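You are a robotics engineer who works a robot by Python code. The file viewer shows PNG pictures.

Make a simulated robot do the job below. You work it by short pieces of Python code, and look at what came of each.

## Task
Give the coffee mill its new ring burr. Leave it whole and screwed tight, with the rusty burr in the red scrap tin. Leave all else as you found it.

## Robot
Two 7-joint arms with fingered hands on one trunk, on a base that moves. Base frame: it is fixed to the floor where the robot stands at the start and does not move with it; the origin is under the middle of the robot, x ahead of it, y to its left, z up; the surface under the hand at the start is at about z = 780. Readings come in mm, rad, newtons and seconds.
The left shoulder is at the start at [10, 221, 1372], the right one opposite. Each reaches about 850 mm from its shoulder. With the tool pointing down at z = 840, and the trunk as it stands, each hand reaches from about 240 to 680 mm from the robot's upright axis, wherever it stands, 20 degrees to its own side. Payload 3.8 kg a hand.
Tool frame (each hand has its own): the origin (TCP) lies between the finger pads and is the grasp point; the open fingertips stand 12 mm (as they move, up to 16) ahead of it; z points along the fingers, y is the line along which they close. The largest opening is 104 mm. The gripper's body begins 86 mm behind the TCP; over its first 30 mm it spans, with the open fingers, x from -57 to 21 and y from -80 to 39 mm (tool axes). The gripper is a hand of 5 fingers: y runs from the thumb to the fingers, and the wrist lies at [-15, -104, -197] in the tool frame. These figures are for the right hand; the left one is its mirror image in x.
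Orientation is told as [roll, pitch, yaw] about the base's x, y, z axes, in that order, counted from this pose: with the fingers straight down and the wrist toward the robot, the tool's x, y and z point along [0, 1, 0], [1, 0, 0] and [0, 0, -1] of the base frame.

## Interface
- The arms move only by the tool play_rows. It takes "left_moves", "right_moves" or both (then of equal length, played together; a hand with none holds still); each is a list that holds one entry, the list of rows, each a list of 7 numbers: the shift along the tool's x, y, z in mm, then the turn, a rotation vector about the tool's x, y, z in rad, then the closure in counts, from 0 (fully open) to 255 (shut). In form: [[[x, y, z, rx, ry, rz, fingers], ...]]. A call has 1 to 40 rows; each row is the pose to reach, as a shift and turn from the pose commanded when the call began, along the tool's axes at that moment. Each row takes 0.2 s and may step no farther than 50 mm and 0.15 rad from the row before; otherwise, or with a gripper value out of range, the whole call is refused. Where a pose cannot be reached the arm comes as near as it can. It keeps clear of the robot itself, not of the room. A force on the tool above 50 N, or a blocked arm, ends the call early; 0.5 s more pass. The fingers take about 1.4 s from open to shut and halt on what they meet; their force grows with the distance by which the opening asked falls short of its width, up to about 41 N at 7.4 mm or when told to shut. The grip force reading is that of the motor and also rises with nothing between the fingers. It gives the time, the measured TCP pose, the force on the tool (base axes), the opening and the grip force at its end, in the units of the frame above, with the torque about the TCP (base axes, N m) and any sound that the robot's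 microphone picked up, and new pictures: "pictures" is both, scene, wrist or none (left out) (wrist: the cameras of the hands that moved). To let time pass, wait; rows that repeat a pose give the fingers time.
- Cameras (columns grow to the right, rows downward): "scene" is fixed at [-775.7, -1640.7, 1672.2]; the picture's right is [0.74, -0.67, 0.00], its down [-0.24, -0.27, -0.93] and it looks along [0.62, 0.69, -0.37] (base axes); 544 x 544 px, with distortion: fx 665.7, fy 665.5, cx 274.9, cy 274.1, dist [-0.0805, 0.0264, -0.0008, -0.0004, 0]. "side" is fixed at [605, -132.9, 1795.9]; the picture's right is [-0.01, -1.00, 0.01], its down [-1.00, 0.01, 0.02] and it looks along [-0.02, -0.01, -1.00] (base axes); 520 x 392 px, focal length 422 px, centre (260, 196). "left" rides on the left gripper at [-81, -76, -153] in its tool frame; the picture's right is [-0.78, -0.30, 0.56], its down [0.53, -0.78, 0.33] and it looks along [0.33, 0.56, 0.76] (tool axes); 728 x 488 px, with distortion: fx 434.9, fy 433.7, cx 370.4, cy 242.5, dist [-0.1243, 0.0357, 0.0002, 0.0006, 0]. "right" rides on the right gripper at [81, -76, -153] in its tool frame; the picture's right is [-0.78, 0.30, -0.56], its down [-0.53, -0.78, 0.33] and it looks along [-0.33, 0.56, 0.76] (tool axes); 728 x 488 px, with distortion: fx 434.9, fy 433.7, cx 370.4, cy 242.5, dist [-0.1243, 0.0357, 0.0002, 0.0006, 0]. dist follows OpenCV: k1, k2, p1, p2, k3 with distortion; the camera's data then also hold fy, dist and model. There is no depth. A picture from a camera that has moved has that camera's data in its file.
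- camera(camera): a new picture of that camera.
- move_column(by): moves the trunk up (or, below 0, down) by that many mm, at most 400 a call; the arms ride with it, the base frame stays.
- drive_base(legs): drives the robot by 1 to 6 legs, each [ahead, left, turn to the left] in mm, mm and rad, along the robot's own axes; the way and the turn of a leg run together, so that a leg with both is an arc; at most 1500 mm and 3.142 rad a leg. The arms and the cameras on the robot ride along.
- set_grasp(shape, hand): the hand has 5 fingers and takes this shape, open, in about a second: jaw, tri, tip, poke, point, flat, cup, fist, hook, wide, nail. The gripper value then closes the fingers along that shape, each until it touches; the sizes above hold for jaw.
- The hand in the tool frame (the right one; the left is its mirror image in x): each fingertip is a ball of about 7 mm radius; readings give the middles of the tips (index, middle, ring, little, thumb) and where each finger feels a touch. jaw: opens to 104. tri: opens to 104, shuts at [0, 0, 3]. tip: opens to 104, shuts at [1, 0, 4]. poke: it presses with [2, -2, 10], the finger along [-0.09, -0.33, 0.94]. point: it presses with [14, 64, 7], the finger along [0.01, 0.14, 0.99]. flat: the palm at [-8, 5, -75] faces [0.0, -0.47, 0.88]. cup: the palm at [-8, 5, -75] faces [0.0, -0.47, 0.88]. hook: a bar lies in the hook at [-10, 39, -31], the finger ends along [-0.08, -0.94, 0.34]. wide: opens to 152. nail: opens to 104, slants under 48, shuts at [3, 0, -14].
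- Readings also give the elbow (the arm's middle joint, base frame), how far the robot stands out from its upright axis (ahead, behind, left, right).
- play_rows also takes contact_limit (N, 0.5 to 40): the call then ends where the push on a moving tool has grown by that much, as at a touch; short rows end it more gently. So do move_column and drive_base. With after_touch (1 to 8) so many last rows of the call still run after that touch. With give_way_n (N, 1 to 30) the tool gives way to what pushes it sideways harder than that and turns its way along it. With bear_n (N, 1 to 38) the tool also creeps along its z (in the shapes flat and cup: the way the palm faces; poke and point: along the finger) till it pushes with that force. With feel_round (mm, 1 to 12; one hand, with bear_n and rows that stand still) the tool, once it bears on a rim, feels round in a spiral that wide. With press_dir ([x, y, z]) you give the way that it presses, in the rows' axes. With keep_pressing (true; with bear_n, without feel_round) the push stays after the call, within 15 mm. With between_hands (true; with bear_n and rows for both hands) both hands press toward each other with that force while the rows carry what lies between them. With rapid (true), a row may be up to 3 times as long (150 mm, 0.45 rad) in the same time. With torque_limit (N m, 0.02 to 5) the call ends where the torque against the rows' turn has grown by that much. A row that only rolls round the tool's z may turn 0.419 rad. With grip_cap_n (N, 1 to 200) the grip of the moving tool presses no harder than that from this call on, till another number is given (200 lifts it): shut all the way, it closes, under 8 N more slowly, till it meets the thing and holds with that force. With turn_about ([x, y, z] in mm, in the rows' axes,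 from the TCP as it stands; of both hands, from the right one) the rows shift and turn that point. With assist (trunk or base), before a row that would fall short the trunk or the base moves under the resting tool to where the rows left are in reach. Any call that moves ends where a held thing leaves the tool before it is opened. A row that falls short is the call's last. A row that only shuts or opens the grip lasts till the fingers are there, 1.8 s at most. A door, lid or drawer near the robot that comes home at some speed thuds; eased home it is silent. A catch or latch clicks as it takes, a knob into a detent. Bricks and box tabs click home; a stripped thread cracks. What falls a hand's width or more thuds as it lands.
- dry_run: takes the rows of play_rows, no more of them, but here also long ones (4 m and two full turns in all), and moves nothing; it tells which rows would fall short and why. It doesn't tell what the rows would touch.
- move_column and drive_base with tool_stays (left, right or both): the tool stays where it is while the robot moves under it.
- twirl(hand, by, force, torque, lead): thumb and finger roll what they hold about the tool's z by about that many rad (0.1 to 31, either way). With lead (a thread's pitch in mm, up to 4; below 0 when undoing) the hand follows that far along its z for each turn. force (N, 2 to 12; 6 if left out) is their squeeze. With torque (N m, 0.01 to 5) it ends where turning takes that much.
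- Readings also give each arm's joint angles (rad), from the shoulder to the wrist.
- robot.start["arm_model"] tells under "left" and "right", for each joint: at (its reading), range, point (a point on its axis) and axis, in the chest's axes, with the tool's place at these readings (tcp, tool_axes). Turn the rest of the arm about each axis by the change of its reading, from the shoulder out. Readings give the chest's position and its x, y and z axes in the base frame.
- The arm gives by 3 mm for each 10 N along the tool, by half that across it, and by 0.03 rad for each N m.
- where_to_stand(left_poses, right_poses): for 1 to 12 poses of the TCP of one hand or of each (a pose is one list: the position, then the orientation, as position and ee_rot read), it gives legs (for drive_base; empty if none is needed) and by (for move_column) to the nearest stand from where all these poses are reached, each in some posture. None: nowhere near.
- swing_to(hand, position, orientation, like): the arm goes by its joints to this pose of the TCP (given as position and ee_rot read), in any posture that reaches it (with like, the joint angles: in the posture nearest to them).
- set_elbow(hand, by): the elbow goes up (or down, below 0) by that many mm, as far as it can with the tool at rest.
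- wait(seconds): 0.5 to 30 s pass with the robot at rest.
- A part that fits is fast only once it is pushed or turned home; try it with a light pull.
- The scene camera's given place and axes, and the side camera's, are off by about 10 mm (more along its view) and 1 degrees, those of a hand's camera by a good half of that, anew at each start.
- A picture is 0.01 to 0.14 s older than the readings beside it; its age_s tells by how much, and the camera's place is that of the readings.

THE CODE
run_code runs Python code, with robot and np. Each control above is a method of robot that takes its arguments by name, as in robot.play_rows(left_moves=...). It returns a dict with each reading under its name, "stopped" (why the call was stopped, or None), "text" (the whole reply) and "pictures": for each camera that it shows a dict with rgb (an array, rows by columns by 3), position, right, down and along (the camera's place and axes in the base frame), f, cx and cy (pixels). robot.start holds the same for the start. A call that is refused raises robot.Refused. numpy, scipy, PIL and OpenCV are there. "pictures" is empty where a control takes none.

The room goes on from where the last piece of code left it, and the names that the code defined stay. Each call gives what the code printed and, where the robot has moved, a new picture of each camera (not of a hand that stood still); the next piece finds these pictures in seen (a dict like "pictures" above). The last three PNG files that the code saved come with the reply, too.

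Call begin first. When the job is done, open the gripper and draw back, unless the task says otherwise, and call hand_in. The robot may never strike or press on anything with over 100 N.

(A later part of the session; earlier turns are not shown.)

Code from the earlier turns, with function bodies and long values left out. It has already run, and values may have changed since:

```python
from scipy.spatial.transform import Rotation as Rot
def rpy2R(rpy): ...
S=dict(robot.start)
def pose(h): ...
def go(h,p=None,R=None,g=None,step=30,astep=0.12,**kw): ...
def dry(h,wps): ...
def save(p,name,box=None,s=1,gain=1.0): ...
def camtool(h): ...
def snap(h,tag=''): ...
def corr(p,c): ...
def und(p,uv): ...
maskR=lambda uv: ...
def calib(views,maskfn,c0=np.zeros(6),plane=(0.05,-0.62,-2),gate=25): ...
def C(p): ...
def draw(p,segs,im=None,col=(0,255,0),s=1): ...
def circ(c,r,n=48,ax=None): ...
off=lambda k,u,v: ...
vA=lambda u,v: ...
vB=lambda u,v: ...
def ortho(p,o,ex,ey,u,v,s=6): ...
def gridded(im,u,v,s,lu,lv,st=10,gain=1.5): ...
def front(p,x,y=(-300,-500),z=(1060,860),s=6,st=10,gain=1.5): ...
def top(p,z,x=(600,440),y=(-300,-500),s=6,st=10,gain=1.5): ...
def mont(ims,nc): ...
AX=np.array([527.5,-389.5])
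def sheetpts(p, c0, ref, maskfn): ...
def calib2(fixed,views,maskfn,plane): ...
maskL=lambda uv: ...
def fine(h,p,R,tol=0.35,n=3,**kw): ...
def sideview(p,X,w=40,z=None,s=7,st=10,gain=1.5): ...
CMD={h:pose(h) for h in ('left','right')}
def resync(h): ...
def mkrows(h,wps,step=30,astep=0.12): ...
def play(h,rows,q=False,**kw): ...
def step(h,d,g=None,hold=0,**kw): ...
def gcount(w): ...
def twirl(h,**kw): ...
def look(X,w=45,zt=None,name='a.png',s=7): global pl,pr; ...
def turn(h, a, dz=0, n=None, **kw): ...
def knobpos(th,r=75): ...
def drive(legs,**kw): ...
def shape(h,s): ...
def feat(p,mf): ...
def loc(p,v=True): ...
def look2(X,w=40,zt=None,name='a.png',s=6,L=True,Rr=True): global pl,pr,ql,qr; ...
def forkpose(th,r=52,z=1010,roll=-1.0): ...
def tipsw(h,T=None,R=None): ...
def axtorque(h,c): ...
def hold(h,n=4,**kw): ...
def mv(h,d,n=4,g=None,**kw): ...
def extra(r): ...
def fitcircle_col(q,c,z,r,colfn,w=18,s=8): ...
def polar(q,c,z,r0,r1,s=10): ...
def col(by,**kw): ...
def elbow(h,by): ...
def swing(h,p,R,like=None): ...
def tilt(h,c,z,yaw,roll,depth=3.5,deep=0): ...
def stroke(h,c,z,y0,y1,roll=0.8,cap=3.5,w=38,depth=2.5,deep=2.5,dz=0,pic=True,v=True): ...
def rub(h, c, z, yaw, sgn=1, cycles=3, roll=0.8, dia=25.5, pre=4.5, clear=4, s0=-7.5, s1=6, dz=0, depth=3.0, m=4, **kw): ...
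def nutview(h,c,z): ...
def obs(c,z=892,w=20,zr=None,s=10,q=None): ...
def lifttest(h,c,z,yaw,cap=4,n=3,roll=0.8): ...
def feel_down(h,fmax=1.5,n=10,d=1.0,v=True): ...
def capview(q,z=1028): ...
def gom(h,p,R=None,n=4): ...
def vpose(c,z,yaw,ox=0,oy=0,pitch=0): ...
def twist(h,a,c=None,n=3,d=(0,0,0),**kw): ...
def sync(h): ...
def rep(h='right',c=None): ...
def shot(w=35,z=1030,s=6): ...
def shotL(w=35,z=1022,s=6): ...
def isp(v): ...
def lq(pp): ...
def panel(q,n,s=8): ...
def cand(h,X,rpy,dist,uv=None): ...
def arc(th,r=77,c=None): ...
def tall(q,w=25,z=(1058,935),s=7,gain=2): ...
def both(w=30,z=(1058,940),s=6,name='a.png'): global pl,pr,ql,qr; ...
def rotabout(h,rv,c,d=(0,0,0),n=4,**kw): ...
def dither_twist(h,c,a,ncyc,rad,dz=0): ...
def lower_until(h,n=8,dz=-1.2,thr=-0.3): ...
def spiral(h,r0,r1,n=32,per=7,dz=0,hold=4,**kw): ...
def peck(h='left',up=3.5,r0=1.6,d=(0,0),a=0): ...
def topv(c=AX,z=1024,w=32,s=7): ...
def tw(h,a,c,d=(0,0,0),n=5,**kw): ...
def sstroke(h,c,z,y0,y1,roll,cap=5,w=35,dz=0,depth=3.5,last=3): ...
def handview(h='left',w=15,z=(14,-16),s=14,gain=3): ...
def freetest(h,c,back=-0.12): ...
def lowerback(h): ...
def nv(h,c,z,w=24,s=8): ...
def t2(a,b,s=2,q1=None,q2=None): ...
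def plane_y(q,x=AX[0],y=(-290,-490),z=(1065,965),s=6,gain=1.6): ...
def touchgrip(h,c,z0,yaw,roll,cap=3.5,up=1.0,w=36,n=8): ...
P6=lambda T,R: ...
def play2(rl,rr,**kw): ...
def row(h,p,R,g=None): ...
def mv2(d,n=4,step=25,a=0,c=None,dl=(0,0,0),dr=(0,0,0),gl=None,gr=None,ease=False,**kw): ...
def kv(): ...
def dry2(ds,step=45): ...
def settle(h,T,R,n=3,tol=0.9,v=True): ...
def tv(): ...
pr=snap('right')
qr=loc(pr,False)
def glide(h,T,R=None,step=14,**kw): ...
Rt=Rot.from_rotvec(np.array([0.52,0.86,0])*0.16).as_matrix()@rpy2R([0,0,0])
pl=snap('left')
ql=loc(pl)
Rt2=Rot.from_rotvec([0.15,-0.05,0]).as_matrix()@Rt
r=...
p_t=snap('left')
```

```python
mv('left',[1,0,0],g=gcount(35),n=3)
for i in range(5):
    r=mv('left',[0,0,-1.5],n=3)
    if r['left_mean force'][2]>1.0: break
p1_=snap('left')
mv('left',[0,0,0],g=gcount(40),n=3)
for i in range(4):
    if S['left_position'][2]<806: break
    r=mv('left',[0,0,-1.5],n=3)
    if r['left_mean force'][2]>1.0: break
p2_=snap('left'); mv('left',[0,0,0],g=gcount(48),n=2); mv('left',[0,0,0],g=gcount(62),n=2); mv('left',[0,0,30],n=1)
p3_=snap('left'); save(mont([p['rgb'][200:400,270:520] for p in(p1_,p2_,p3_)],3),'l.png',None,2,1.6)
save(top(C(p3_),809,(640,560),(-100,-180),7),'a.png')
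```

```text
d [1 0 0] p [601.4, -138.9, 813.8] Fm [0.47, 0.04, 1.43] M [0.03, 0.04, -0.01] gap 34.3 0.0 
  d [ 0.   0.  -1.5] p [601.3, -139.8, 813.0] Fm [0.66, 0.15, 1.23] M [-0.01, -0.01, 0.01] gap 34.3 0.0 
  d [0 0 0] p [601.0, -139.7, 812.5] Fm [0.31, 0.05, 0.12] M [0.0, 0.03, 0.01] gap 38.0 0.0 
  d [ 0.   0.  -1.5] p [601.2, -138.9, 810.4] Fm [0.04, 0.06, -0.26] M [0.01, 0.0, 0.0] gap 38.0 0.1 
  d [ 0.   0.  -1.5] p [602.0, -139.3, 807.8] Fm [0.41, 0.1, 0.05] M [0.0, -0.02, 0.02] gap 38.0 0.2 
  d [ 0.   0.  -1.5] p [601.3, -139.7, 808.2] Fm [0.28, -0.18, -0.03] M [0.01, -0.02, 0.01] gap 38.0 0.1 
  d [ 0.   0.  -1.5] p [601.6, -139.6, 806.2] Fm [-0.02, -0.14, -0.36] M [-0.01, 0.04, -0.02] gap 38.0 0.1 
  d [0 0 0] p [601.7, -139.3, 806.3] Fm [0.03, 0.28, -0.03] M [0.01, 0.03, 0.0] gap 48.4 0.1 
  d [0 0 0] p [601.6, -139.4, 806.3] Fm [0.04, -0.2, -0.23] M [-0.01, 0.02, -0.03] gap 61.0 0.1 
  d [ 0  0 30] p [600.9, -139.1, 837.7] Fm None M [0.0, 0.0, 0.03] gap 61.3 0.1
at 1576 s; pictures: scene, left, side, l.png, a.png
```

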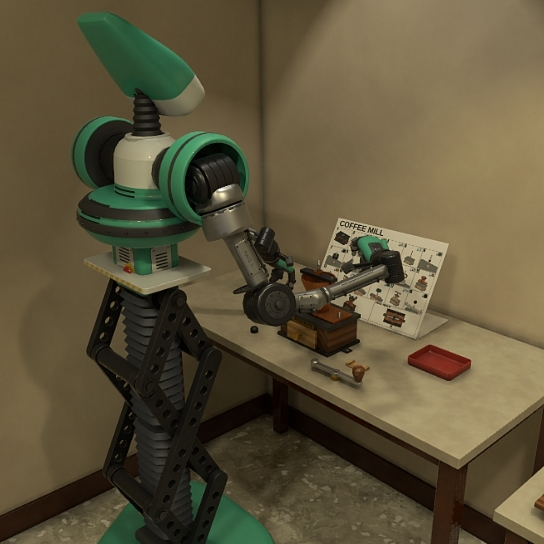

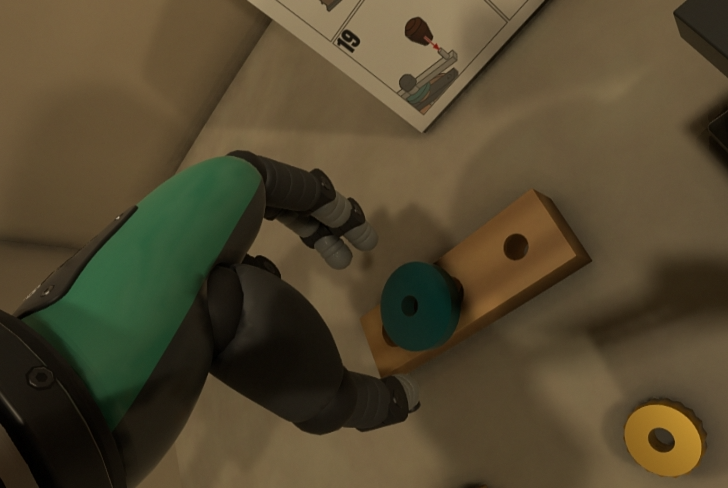

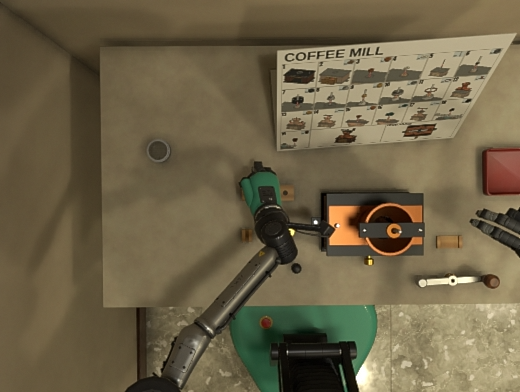

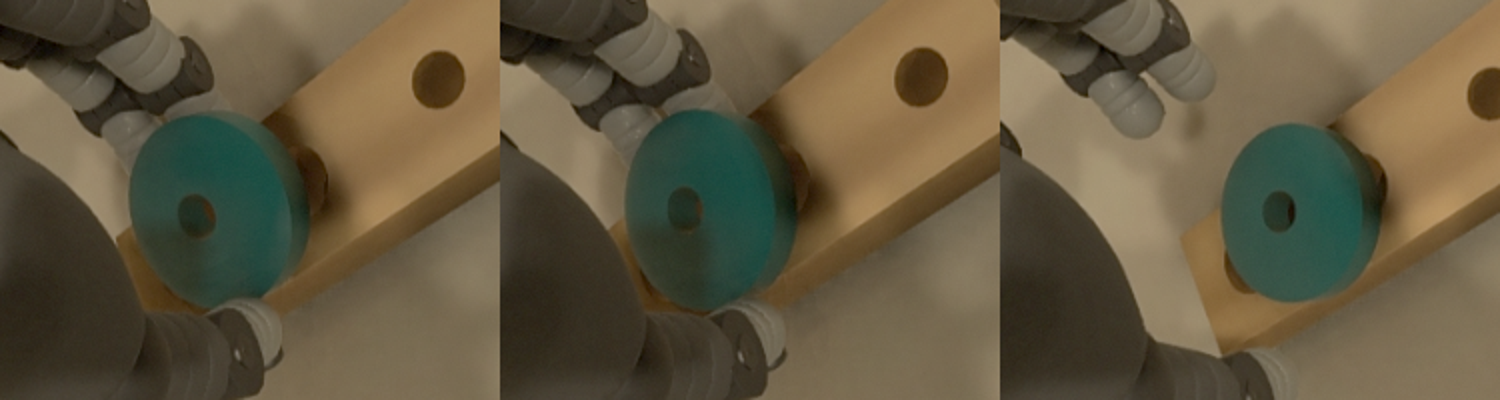

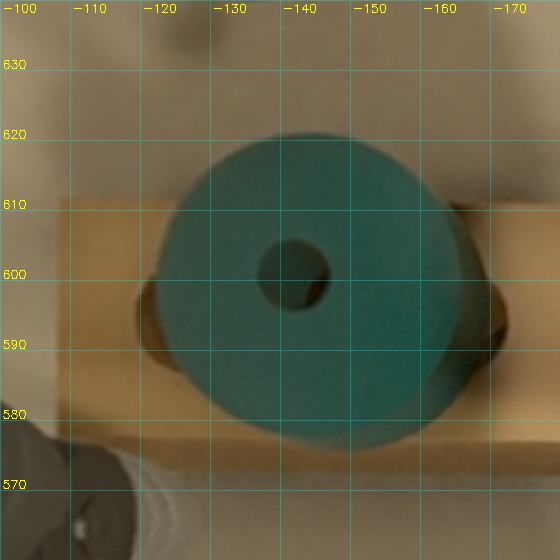

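```python
TEAL_P=np.array([599.3,-144.0])
mv('left',[0,0,45],n=1); go('left',[540,-200,1060],rpy2R([0,0,0]),q=True)
col(30)
shape('left','wide')
go('left',[527,-385,1075],rpy2R([0,0,0]),g=60); print(S['left_joint angles'],S['left_fingertips'])
dry('left',[([527,-386,966],rpy2R([0,0,0])),([527,-386,1135],rpy2R([0,0,0])),([440,-100,1135],rpy2R([0,0,0])),([440,20,900],rpy2R([0,0,0]))])
pr=snap('right'); save(pr['rgb'],'r.png')
```

```text
d [ 0  0 45] p [601.7, -138.6, 881.2] Fm None M [-0.02, 0.04, 0.0] gap 61.3 0.1 
[-453.0, 4.0] [19.4, -298.5, 1383.8] None
t=1582.9 left p=[524.7, -384.9, 1076.5] rot=[0.005, -0.006, -0.001] F=[0.0, -0.1, 1.0] M=[-0.01, 0.03, 0.01] gap=115.5 gf=0.1 stop=None
[0.859, 0.093, -1.131, 1.59, 0.225, -1.597, 1.122] [[-6.8, 64.7, -1.7], [10.9, 65.2, 0.6], [27.8, 66.1, -3.3], [42.6, 63.3, -24.7], [0.1, -65.0, -2.3]]
every row is in reach
left fingertips at the last pose, as now bent (base frame): [[506.0, 14.0, 901.0], [506.0, 31.0, 899.0], [507.0, 48.0, 903.0], [504.0, 63.0, 924.0], [376.0, 21.0, 902.0]]
at 1583 s; pictures: scene, right, left, side, r.png
```

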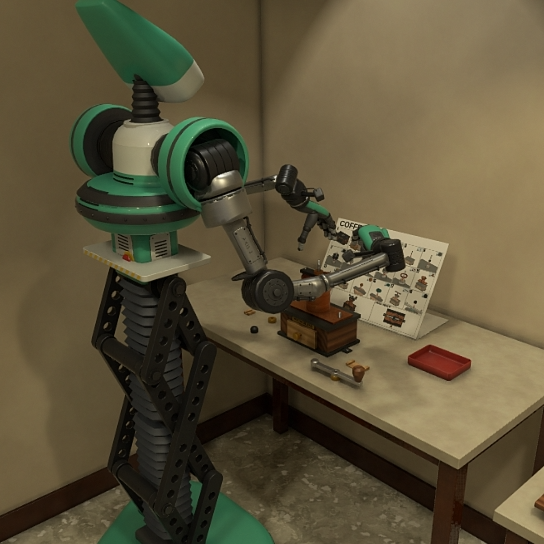

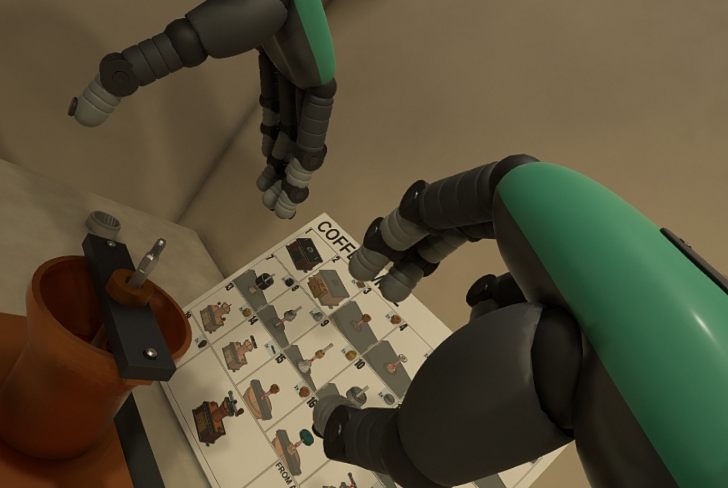

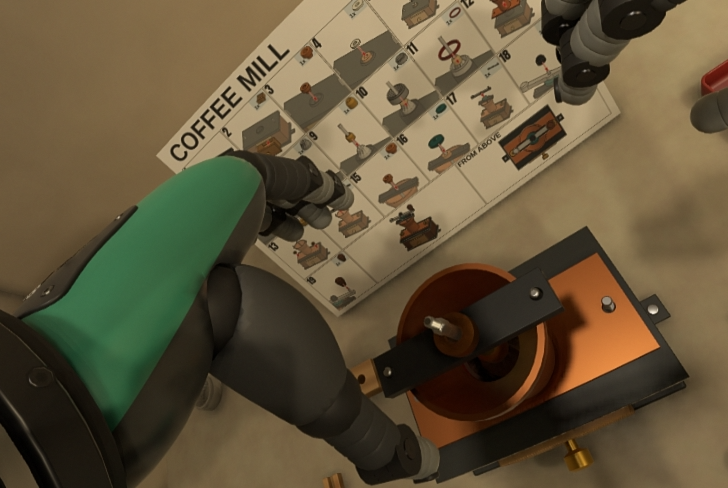

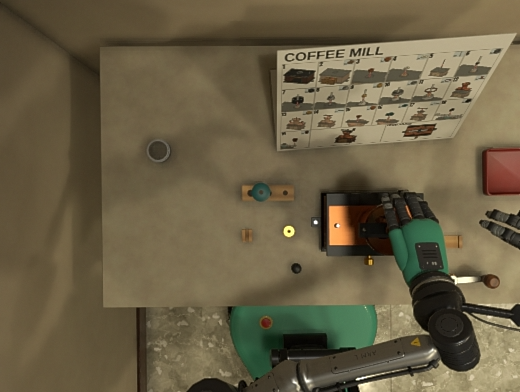

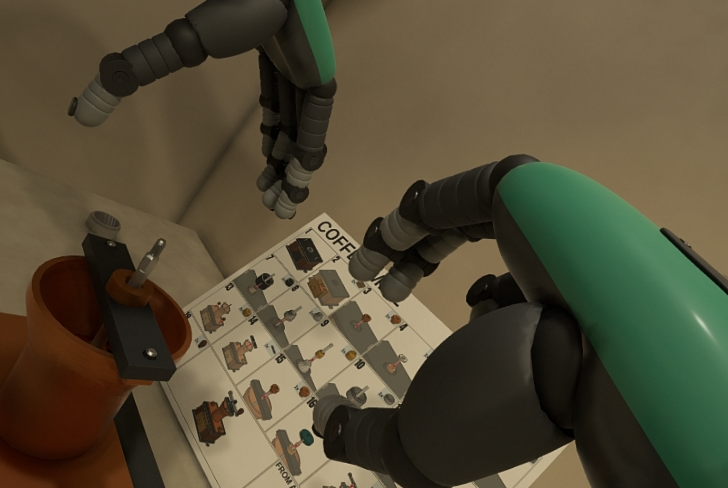

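```python
pl=snap('left'); ql=loc(pl); HOP0=ql
save(top(ql,975,(590,465),(-320,-460),6),'a.png'); save(top(ql,878,(580,475),(-380,-500),7),'b.png')
R0_=rpy2R([0,0,0]); T=np.array([526,-391,967.])
go('left',T+[0,0,60],R0_,q=True); go('left',T+[0,0,22],R0_,step=10,q=True,contact_limit=3); go('left',T,R0_,step=6,contact_limit=3); settle('left',T,R0_)
pr=snap('right'); qr=loc(pr,False); save(sideview(qr,[*AX,990],80,s=5),'c.png')
```

```text
left n 3693 E [-0.94  0.18 -0.35] rot [0.09 1.43 0.49] tcp [ 525.64 -385.08 1076.85]
t=1587.0 left p=[524.8, -390.5, 966.8] rot=[-0.003, 0.0, -0.001] F=[0.2, 0.2, 0.8] M=[0.04, 0.02, 0.0] gap=115.4 gf=0.1 stop=None
t=1589.1 left p=[525.1, -390.2, 966.7] rot=[-0.003, 0.0, -0.001] F=[-0.4, -0.2, 0.4] M=[-0.02, 0.0, -0.03] gap=115.4 gf=0.1 stop=None
at 1589 s; pictures: scene, left, side, a.png, b.png, c.png
```

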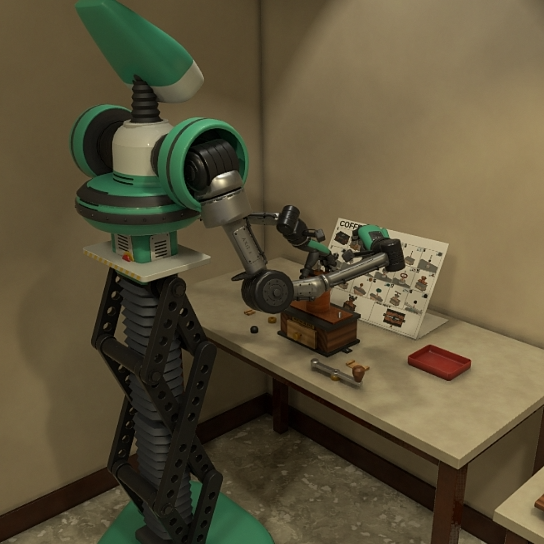

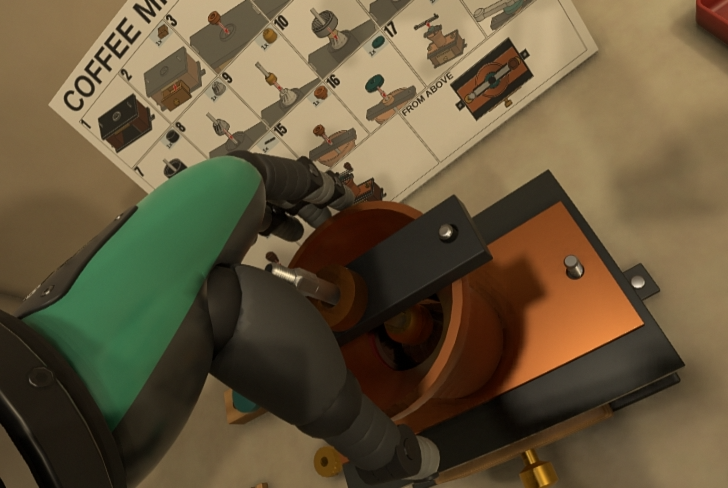

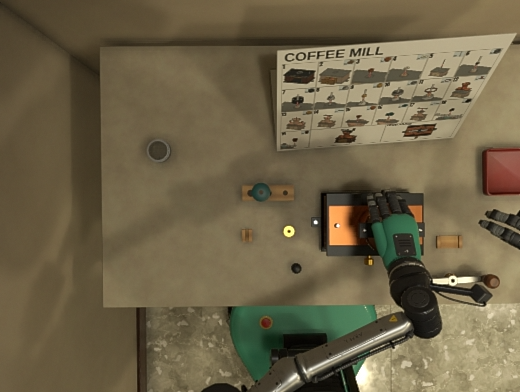

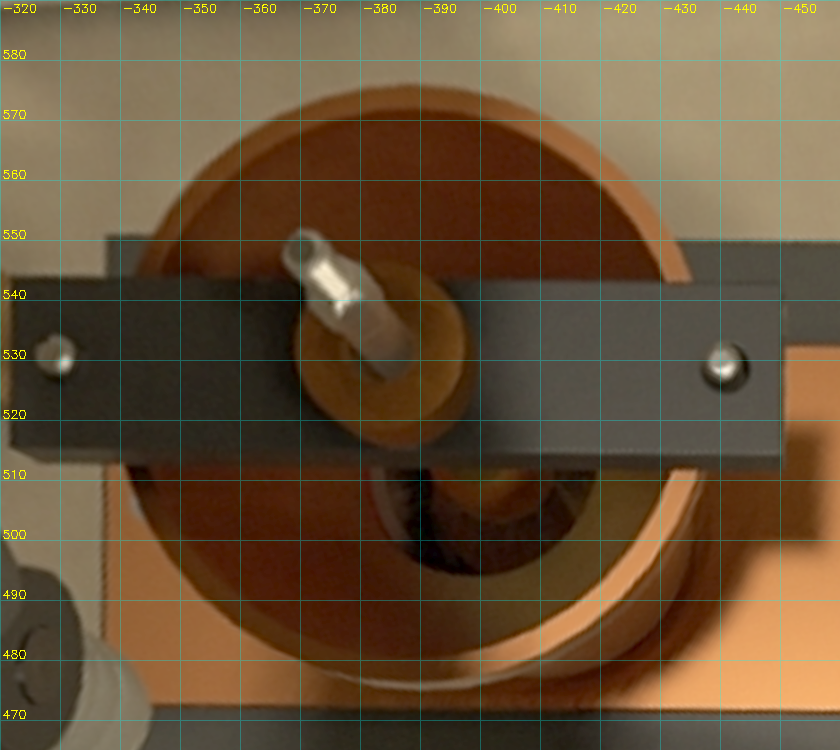

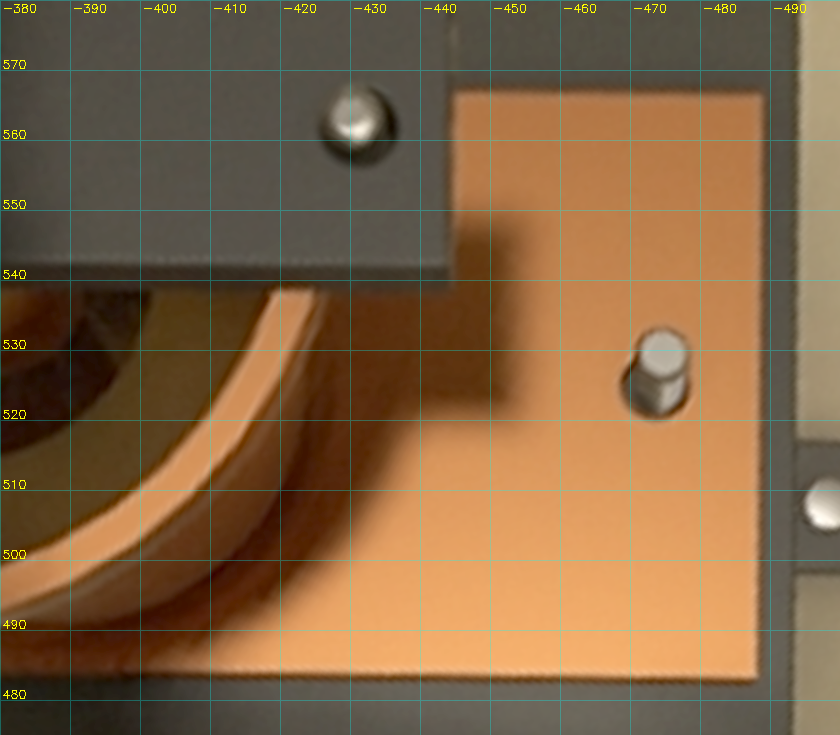

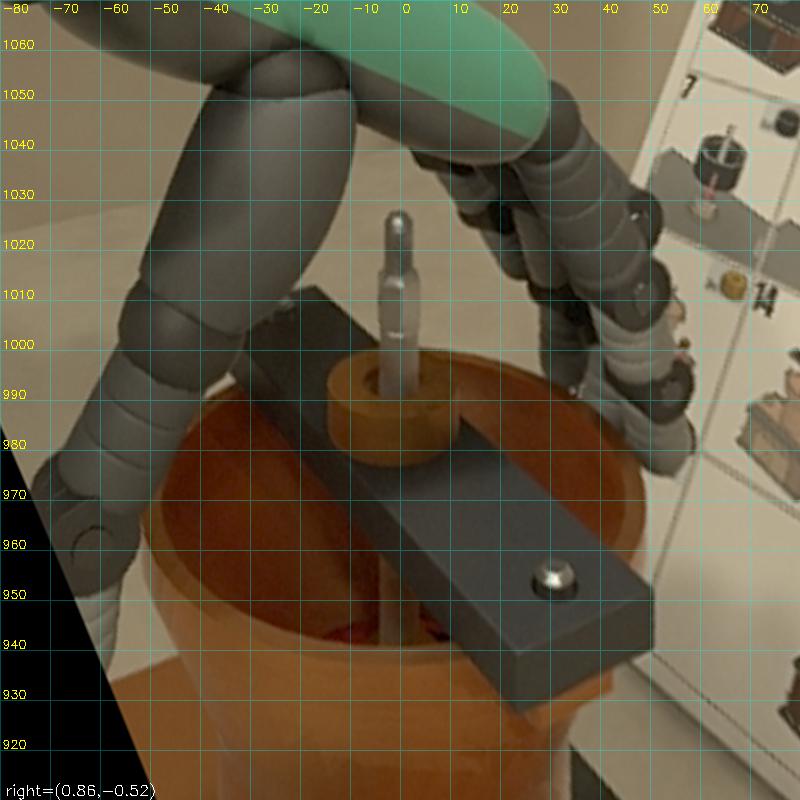

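```python
mv('left',[0,0,-2.5],n=2)
for cap in (5,10,15):
    r=mv('left',[0,0,0],g=255,grip_cap_n=cap); print(r.get('left_touch'),r['left_fingertips'])
    if S['left_finger_gap']<60: break
pr=snap('right'); qr=loc(pr,False); save(sideview(qr,[*AX,990],80,s=5),'c.png')
```

```text
d [ 0.   0.  -2.5] p [524.5, -390.1, 963.9] Fm None M [-0.03, 0.0, 0.0] gap 115.4 0.0 
  d [0 0 0] p [524.7, -390.4, 964.4] Fm [0.37, 0.03, 0.33] M [0.02, 0.01, -0.01] gap 101.6 4.7 
[[-5.4, 49.1, -12.8], [9.5, 47.3, 1.3], [24.7, 43.9, -3.9], None, [0.3, -49.5, -11.5]] [[-5.7, 59.0, 2.2], [11.0, 51.3, 4.5], [28.1, 49.0, 0.4], [43.4, 48.7, -14.7], [-0.3, -57.6, 2.3]]
  d [0 0 0] p [524.9, -390.6, 964.3] Fm [1.49, -0.31, 0.93] M [-0.06, 0.01, 0.03] gap 95.0 10.3 
[[-5.7, 49.7, -11.8], [11.5, 46.7, 1.8], [23.7, 44.2, -2.8], None, [0.0, -49.2, -11.9]] [[-5.6, 57.8, 3.1], [11.0, 51.3, 4.5], [27.7, 48.2, -0.1], [43.3, 48.3, -14.9], [-0.3, -57.1, 2.0]]
  d [0 0 0] p [526.3, -391.3, 963.3] Fm [1.18, -1.02, 1.92] M [0.01, 0.13, 0.03] gap 101.2 14.6 
[[-5.7, 48.9, -11.9], [10.1, 47.1, 1.7], [24.7, 44.5, -2.9], None, [0.2, -48.6, -11.3]] [[-5.6, 57.8, 3.1], [11.0, 51.3, 4.5], [27.1, 47.6, 1.4], [43.3, 48.3, -14.9], [-0.3, -57.1, 2.0]]
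at 1593 s; pictures: scene, left, side, c.png
```

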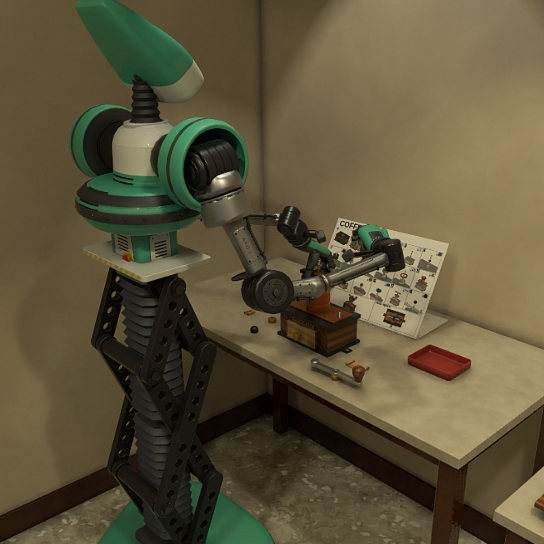

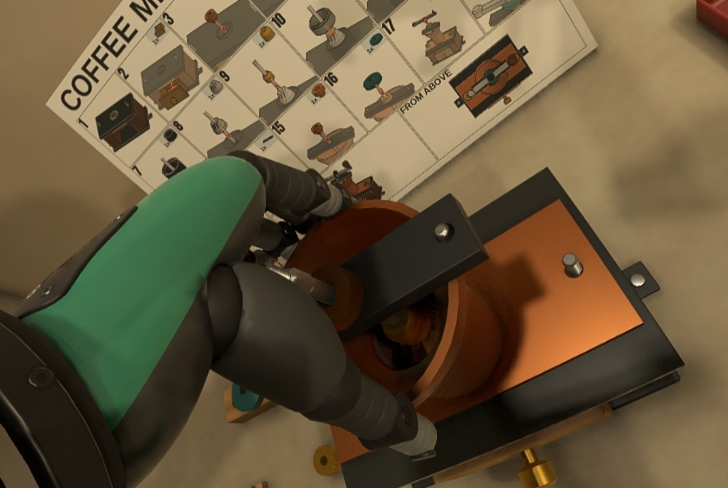

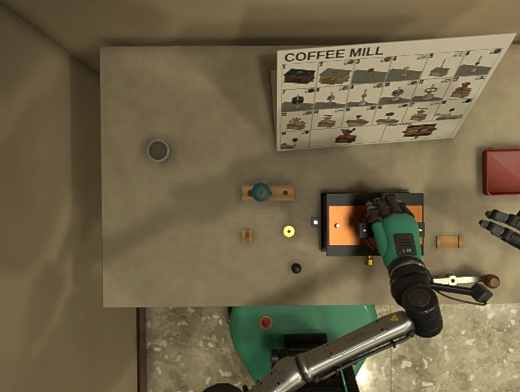

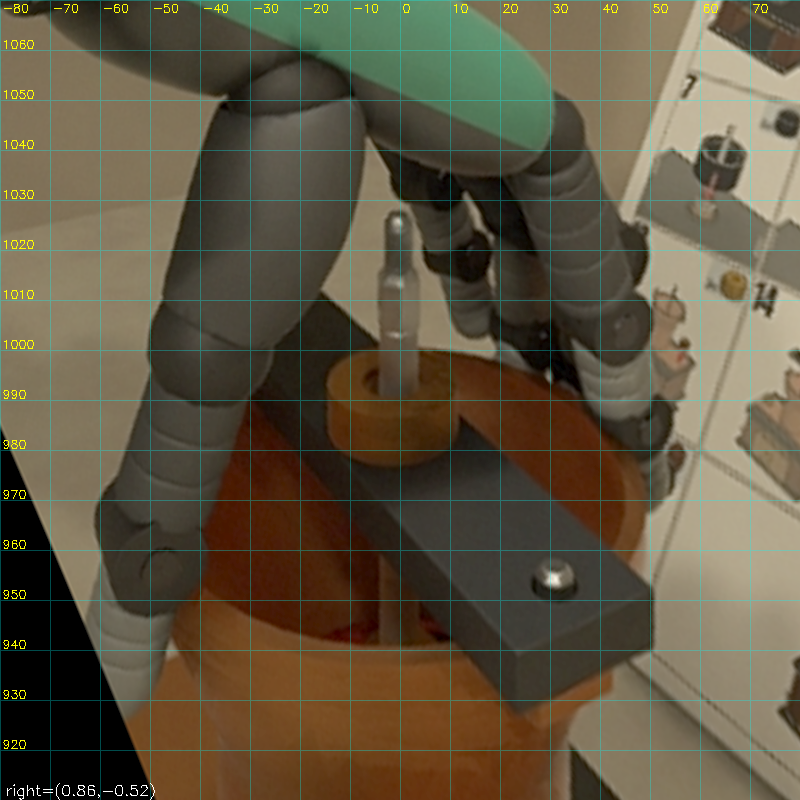

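```python
HOP_UP=pose('left')
for i in range(6):
    r=mv('left',[0,0,2.0],n=4)
    if r['left_mean force'][2]<-14 or S['left_finger_gap']<80: break
print(r.get('left_touch'))
pr=snap('right'); qr=loc(pr,False); save(pr['rgb'],'c.png',(0,150,330,488),3,1.3)
```

```text
d [0. 0. 2.] p [526.3, -391.4, 963.7] Fm [0.5, -0.97, -0.68] M [-0.05, 0.11, -0.01] gap 101.5 15.7 
  d [0. 0. 2.] p [525.6, -390.9, 966.0] Fm [0.03, -0.96, -5.65] M [-0.02, -0.02, 0.02] gap 95.2 14.7 
  d [0. 0. 2.] p [525.4, -391.2, 967.3] Fm [0.46, -0.7, -6.82] M [-0.03, 0.01, 0.0] gap 95.2 14.9 
  d [0. 0. 2.] p [526.6, -390.1, 969.9] Fm [-0.08, -0.42, -7.06] M [-0.05, 0.04, 0.0] gap 95.2 15.4 
  d [0. 0. 2.] p [526.1, -391.1, 974.1] Fm [0.37, -0.49, -6.52] M [-0.03, -0.05, 0.02] gap 95.2 14.5 
  d [0. 0. 2.] p [526.7, -391.5, 975.4] Fm [-0.14, -0.03, -6.28] M [-0.05, -0.01, 0.02] gap 94.8 15.1 
[[-5.5, 48.6, -10.3], [10.8, 47.1, 1.4], [24.5, 44.0, -1.6], None, [-0.9, -48.8, -9.6]]
at 1599 s; pictures: scene, left, side, c.png
```

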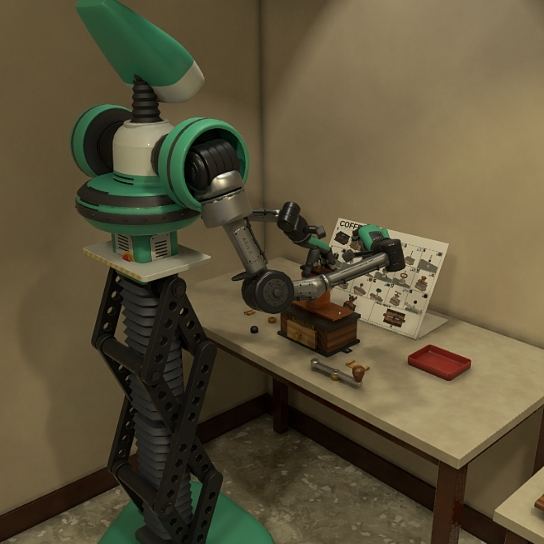

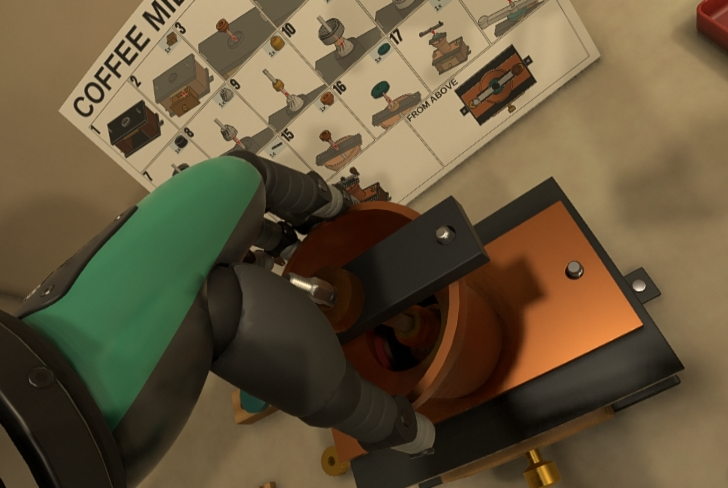

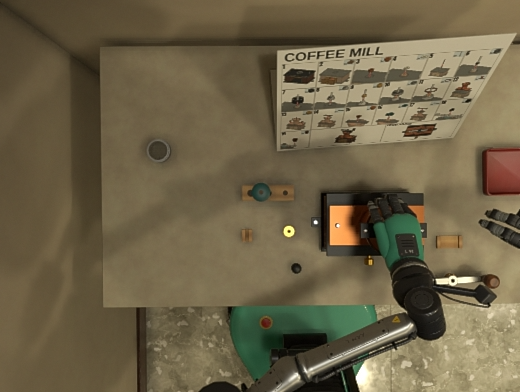

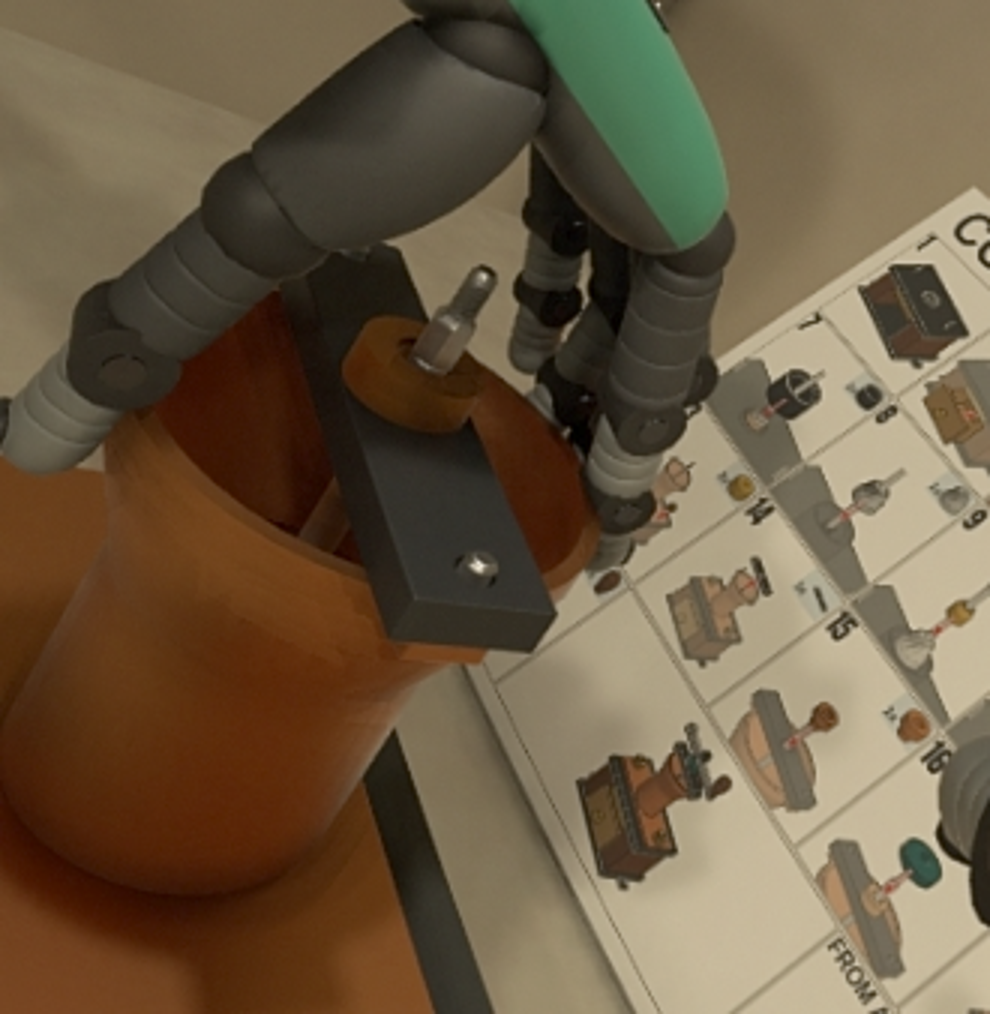

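```python
mv('left',[0.6,0,0],grip_cap_n=19,n=3)
for i in range(7):
    r=mv('left',[0,0,2.0 if i<3 else 5],n=5); t=r.get('left_touch'); print('    ',t and (t[0],t[4]))
    if r['left_mean force'][2]<-7.9 or S['left_finger_gap']<80: break
pr=snap('right'); save(pr['rgb'],'c.png',(0,100,330,488),2.5,1.3)
```

```text
d [0.6 0.  0. ] p [524.4, -390.9, 974.8] Fm [-1.58, -1.64, -6.06] M [-0.07, 0.27, 0.15] gap 96.2 19.4 
  d [0. 0. 2.] p [525.2, -391.6, 977.4] Fm [-0.49, -1.64, -3.71] M [-0.01, 0.1, 0.01] gap 94.5 18.6 
     ([-5.9, 46.2, -2.0], [-1.0, -51.2, 3.6])
  d [0. 0. 2.] p [526.5, -392.3, 984.1] Fm [-0.48, -0.79, -2.3] M [-0.02, 0.3, -0.02] gap 94.1 19.7 
     ([-4.8, 44.9, 2.8], [4.2, -53.2, 9.8])
  d [0. 0. 2.] p [527.0, -391.9, 984.3] Fm [1.83, -0.8, 2.41] M [-0.03, 0.14, -0.09] gap 92.5 19.2 
     ([-6.2, 44.2, 3.9], [3.9, -52.7, 10.4])
  >> stopped in row 3 (left hand): the held thing left the tool; the commanded pose is now the measured one
  d [0 0 5] p [528.0, -390.3, 987.6] Fm [2.43, -0.93, 0.05] M [-0.01, -0.08, -0.05] gap 85.8 18.6 stopped in row 3 (left hand): the held thing left the tool; the commanded pose is now the measured one
     ([-4.7, 38.0, 3.9], [-0.3, -24.1, 4.8])
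  d [0 0 5] p [528.9, -391.5, 991.2] Fm [2.39, -0.65, -5.23] M [0.03, -0.2, -0.05] gap 47.0 19.3 
     ([-5.7, 33.6, 4.4], [-0.4, -28.0, 2.8])
at 1606 s; pictures: scene, left, side, c.png
```

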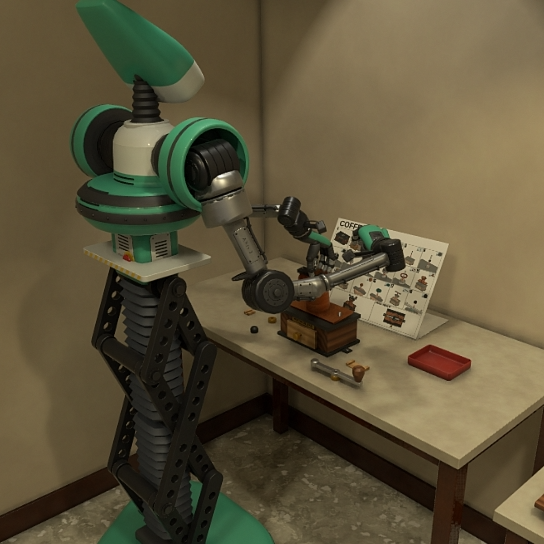

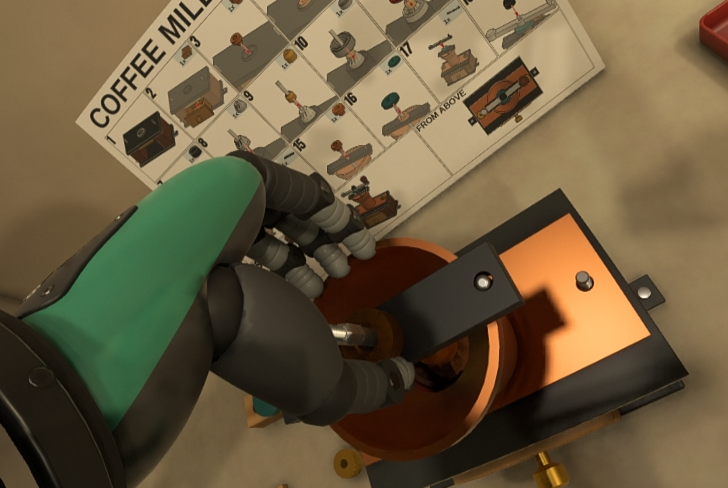

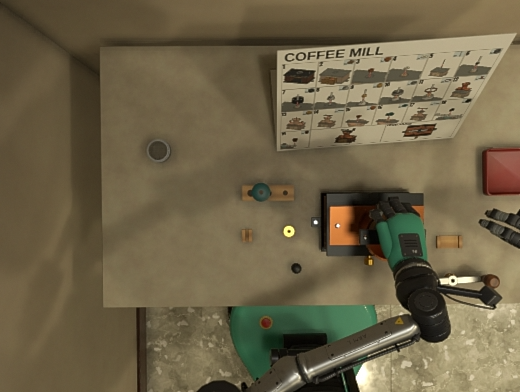

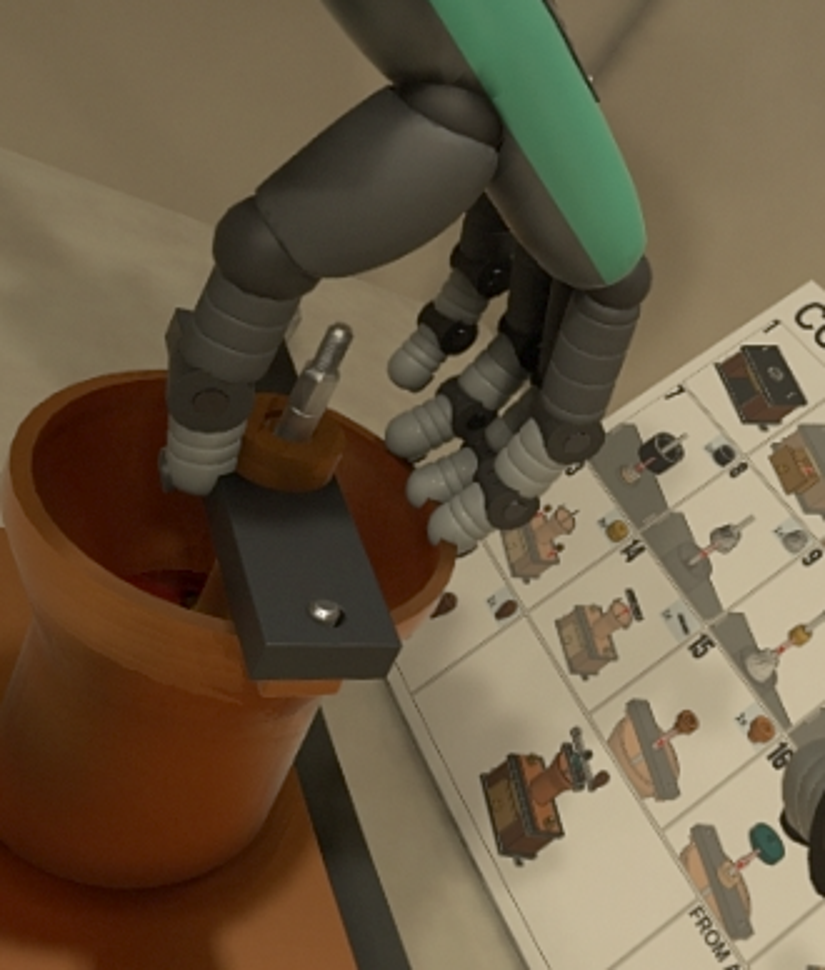

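```python
for i in range(6):
    r=mv('left',[1.0,0,-2.0],n=3,grip_cap_n=12)
    if r['left_mean force'][2]>-1.0: break
mv('left',[0,0,0],g=140,n=3); mv('left',[0,0,4],g=110,n=2); mv('left',[0,0,30],n=1); mv('left',[0,0,40],g=60,n=1); sync('left')
pl=snap('left'); ql=loc(pl); pr=snap('right'); qr=loc(pr)
save(top(ql,985,(590,465),(-320,-460),6),'a.png'); save(sideview(qr,[*AX,960],80,s=5),'c.png')
```

```text
d [ 1.  0. -2.] p [529.2, -390.4, 990.3] Fm [3.36, -0.28, -2.59] M [0.04, -0.19, -0.03] gap 48.7 11.9 
  d [ 1.  0. -2.] p [530.3, -392.0, 989.9] Fm [2.81, 0.41, -0.29] M [-0.01, -0.13, -0.04] gap 48.9 11.6 
  d [0 0 0] p [528.6, -389.6, 988.8] Fm [1.23, 0.08, -0.3] M [0.02, -0.01, -0.02] gap 70.1 0.0 
  d [0 0 4] p [529.8, -389.9, 993.1] Fm None M [0.05, 0.03, -0.02] gap 87.5 0.0 
  d [ 0  0 30] p [528.3, -389.0, 1024.6] Fm None M [0.02, -0.02, -0.02] gap 87.7 0.1 
  d [ 0  0 40] p [527.4, -391.0, 1064.2] Fm None M [0.01, -0.03, -0.02] gap 116.1 0.1 
left n 3376 E [-1.54  0.63 -0.84] rot [ 0.16  1.51 -0.29] tcp [ 530.84 -392.73 1065.44]
right n 2531 E [-0.75 -0.43  0.08] rot [-1.13  3.71  0.16] tcp [ 540.05 -527.17 1081.72]
at 1615 s; pictures: scene, left, side, a.png, c.png
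```

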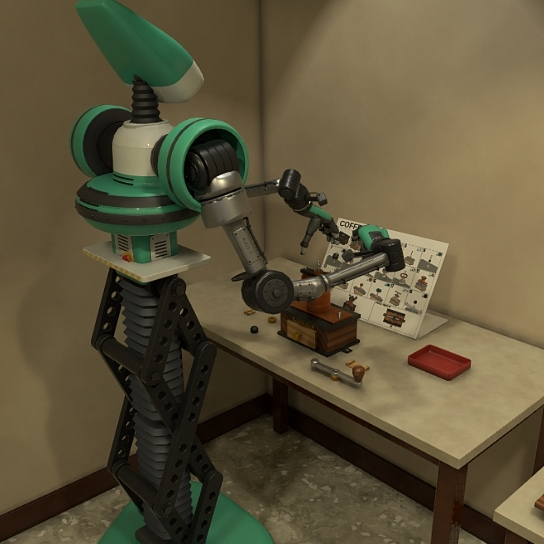

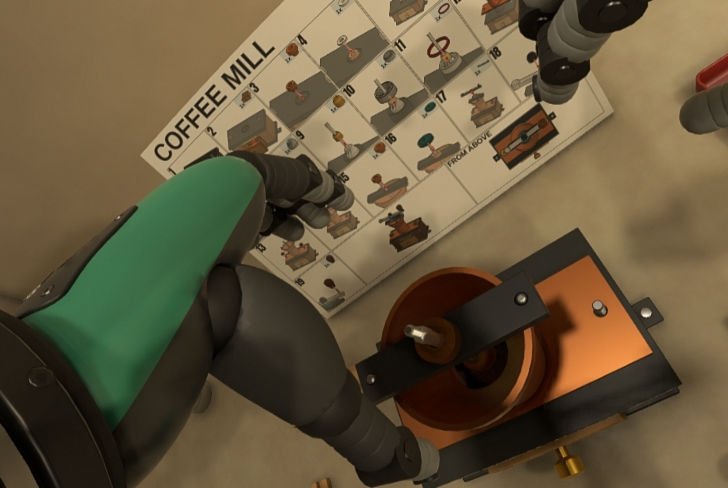

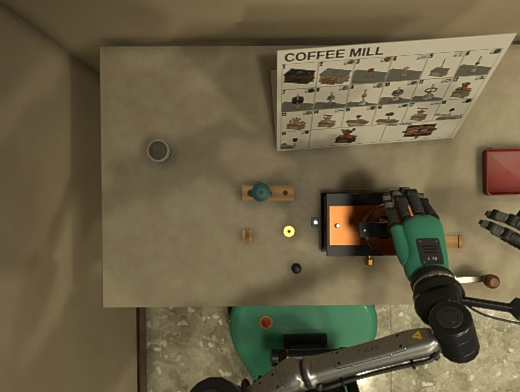

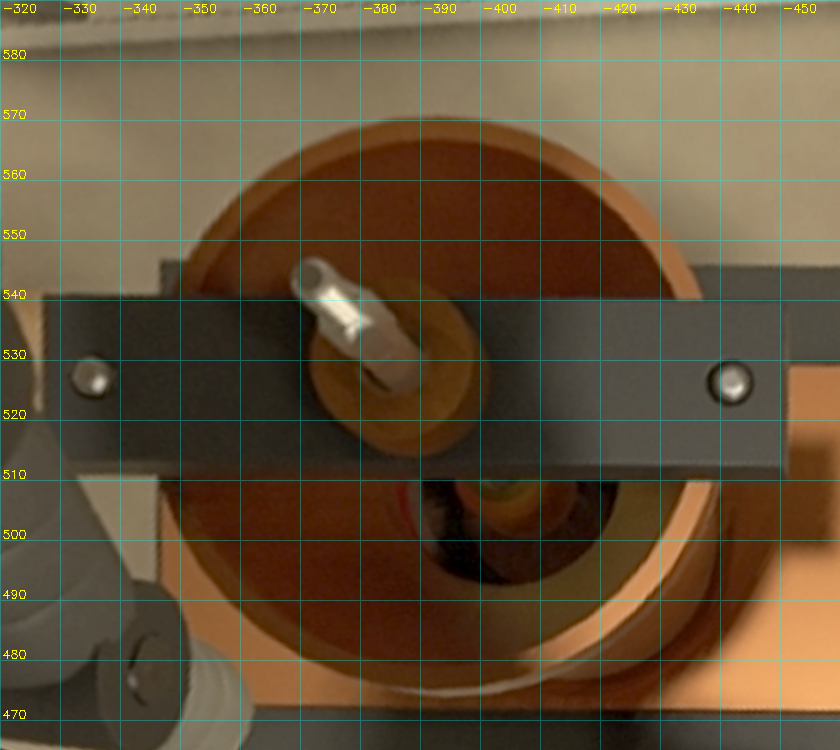

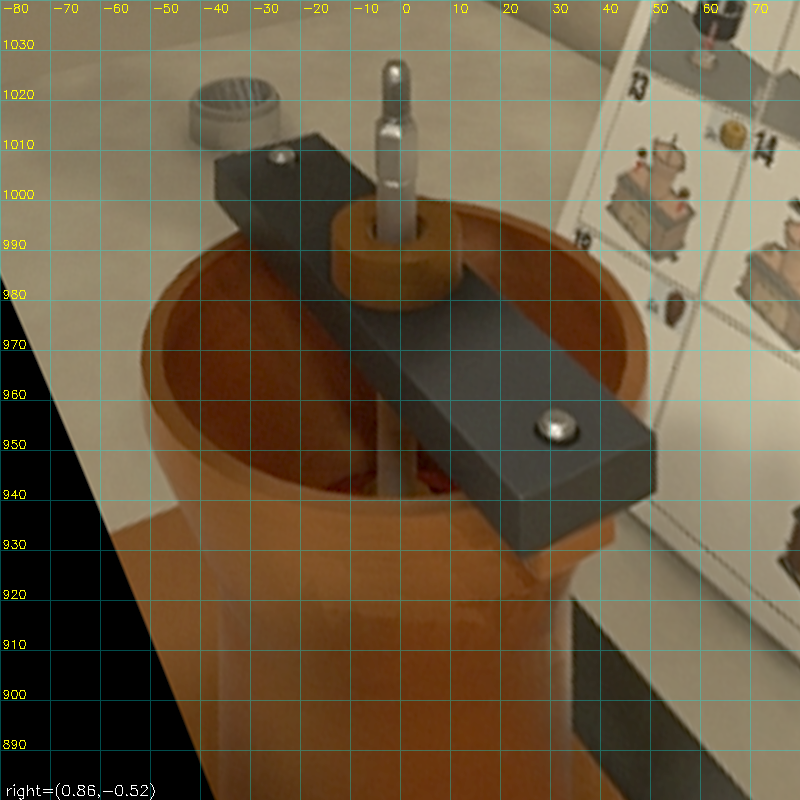

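```python
go('left',[527,-250,1070],rpy2R([-0.4,0,0]),q=True); shape('left','tip'); 
go('right',[530,-560,1060],rpy2R([0.5,-0.3,0.4]),q=True); shape('right','tip')
col(-70)
HC=np.array([526.5,-388.6]); RH=1.1; ZH=943
go('left',*tilt('left',HC+[0,85],975,0,RH),g=gcount(52),q=True); go('right',*tilt('right',HC+[0,-85],975,0,RH),g=gcount(52),q=True)
print(S['left_joint angles'],S['right_joint angles'])
go('left',*tilt('left',HC+[0,55],ZH,0,RH),step=12,q=True); go('right',*tilt('right',HC+[0,-55],ZH,0,RH),step=12,q=True)
settle('left',*tilt('left',HC+[0,48],ZH,0,RH)); settle('right',*tilt('right',HC+[0,-48],ZH,0,RH))
print(S['left_fingertips'],S['right_fingertips'])
dry2([(0,0,165),(-95,370,0),(0,0,-258)])
```

```text
[-382.0, 74.0] [23.9, -298.8, 1311.3] None
[0.176, 0.447, -0.506, 1.74, 1.096, -0.567, 0.595] [0.017, 0.349, 0.119, 1.658, 1.405, -1.052, 0.089]
t=1630.0 left p=[526.8, -337.8, 942.7] rot=[-1.101, -0.001, -0.004] F=[0.0, 0.0, 0.5] M=[-0.02, 0.01, 0.02] gap=51.9 gf=0.1 stop=None
t=1631.6 right p=[526.4, -440.5, 944.6] rot=[1.106, 0.006, 0.006] F=[0.9, -0.4, 0.7] M=[0.01, 0.01, 0.0] gap=51.8 gf=0.2 stop=None
[[-0.4, 33.1, 4.6], [8.4, -2.9, -47.1], [24.7, -6.2, -54.1], [36.1, -7.5, -61.8], [1.0, -34.0, 3.5]] [[0.5, 32.6, 3.6], [-9.7, -4.3, -47.4], [-24.9, -7.1, -55.6], [-37.3, -8.0, -61.6], [-0.2, -34.4, 2.2]]
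every row is in reach
left fingertips at the last pose, as now bent (base frame): [[464.0, 28.0, 850.0], [428.0, 77.0, 866.0], [424.0, 92.0, 854.0], [423.0, 103.0, 847.0], [397.0, 29.0, 850.0]]
right fingertips at the last pose, as now bent (base frame): [[463.0, -67.0, 851.0], [426.0, -117.0, 866.0], [423.0, -131.0, 855.0], [422.0, -143.0, 849.0], [396.0, -69.0, 851.0]]
at 1632 s; pictures: scene, right, left, side
```

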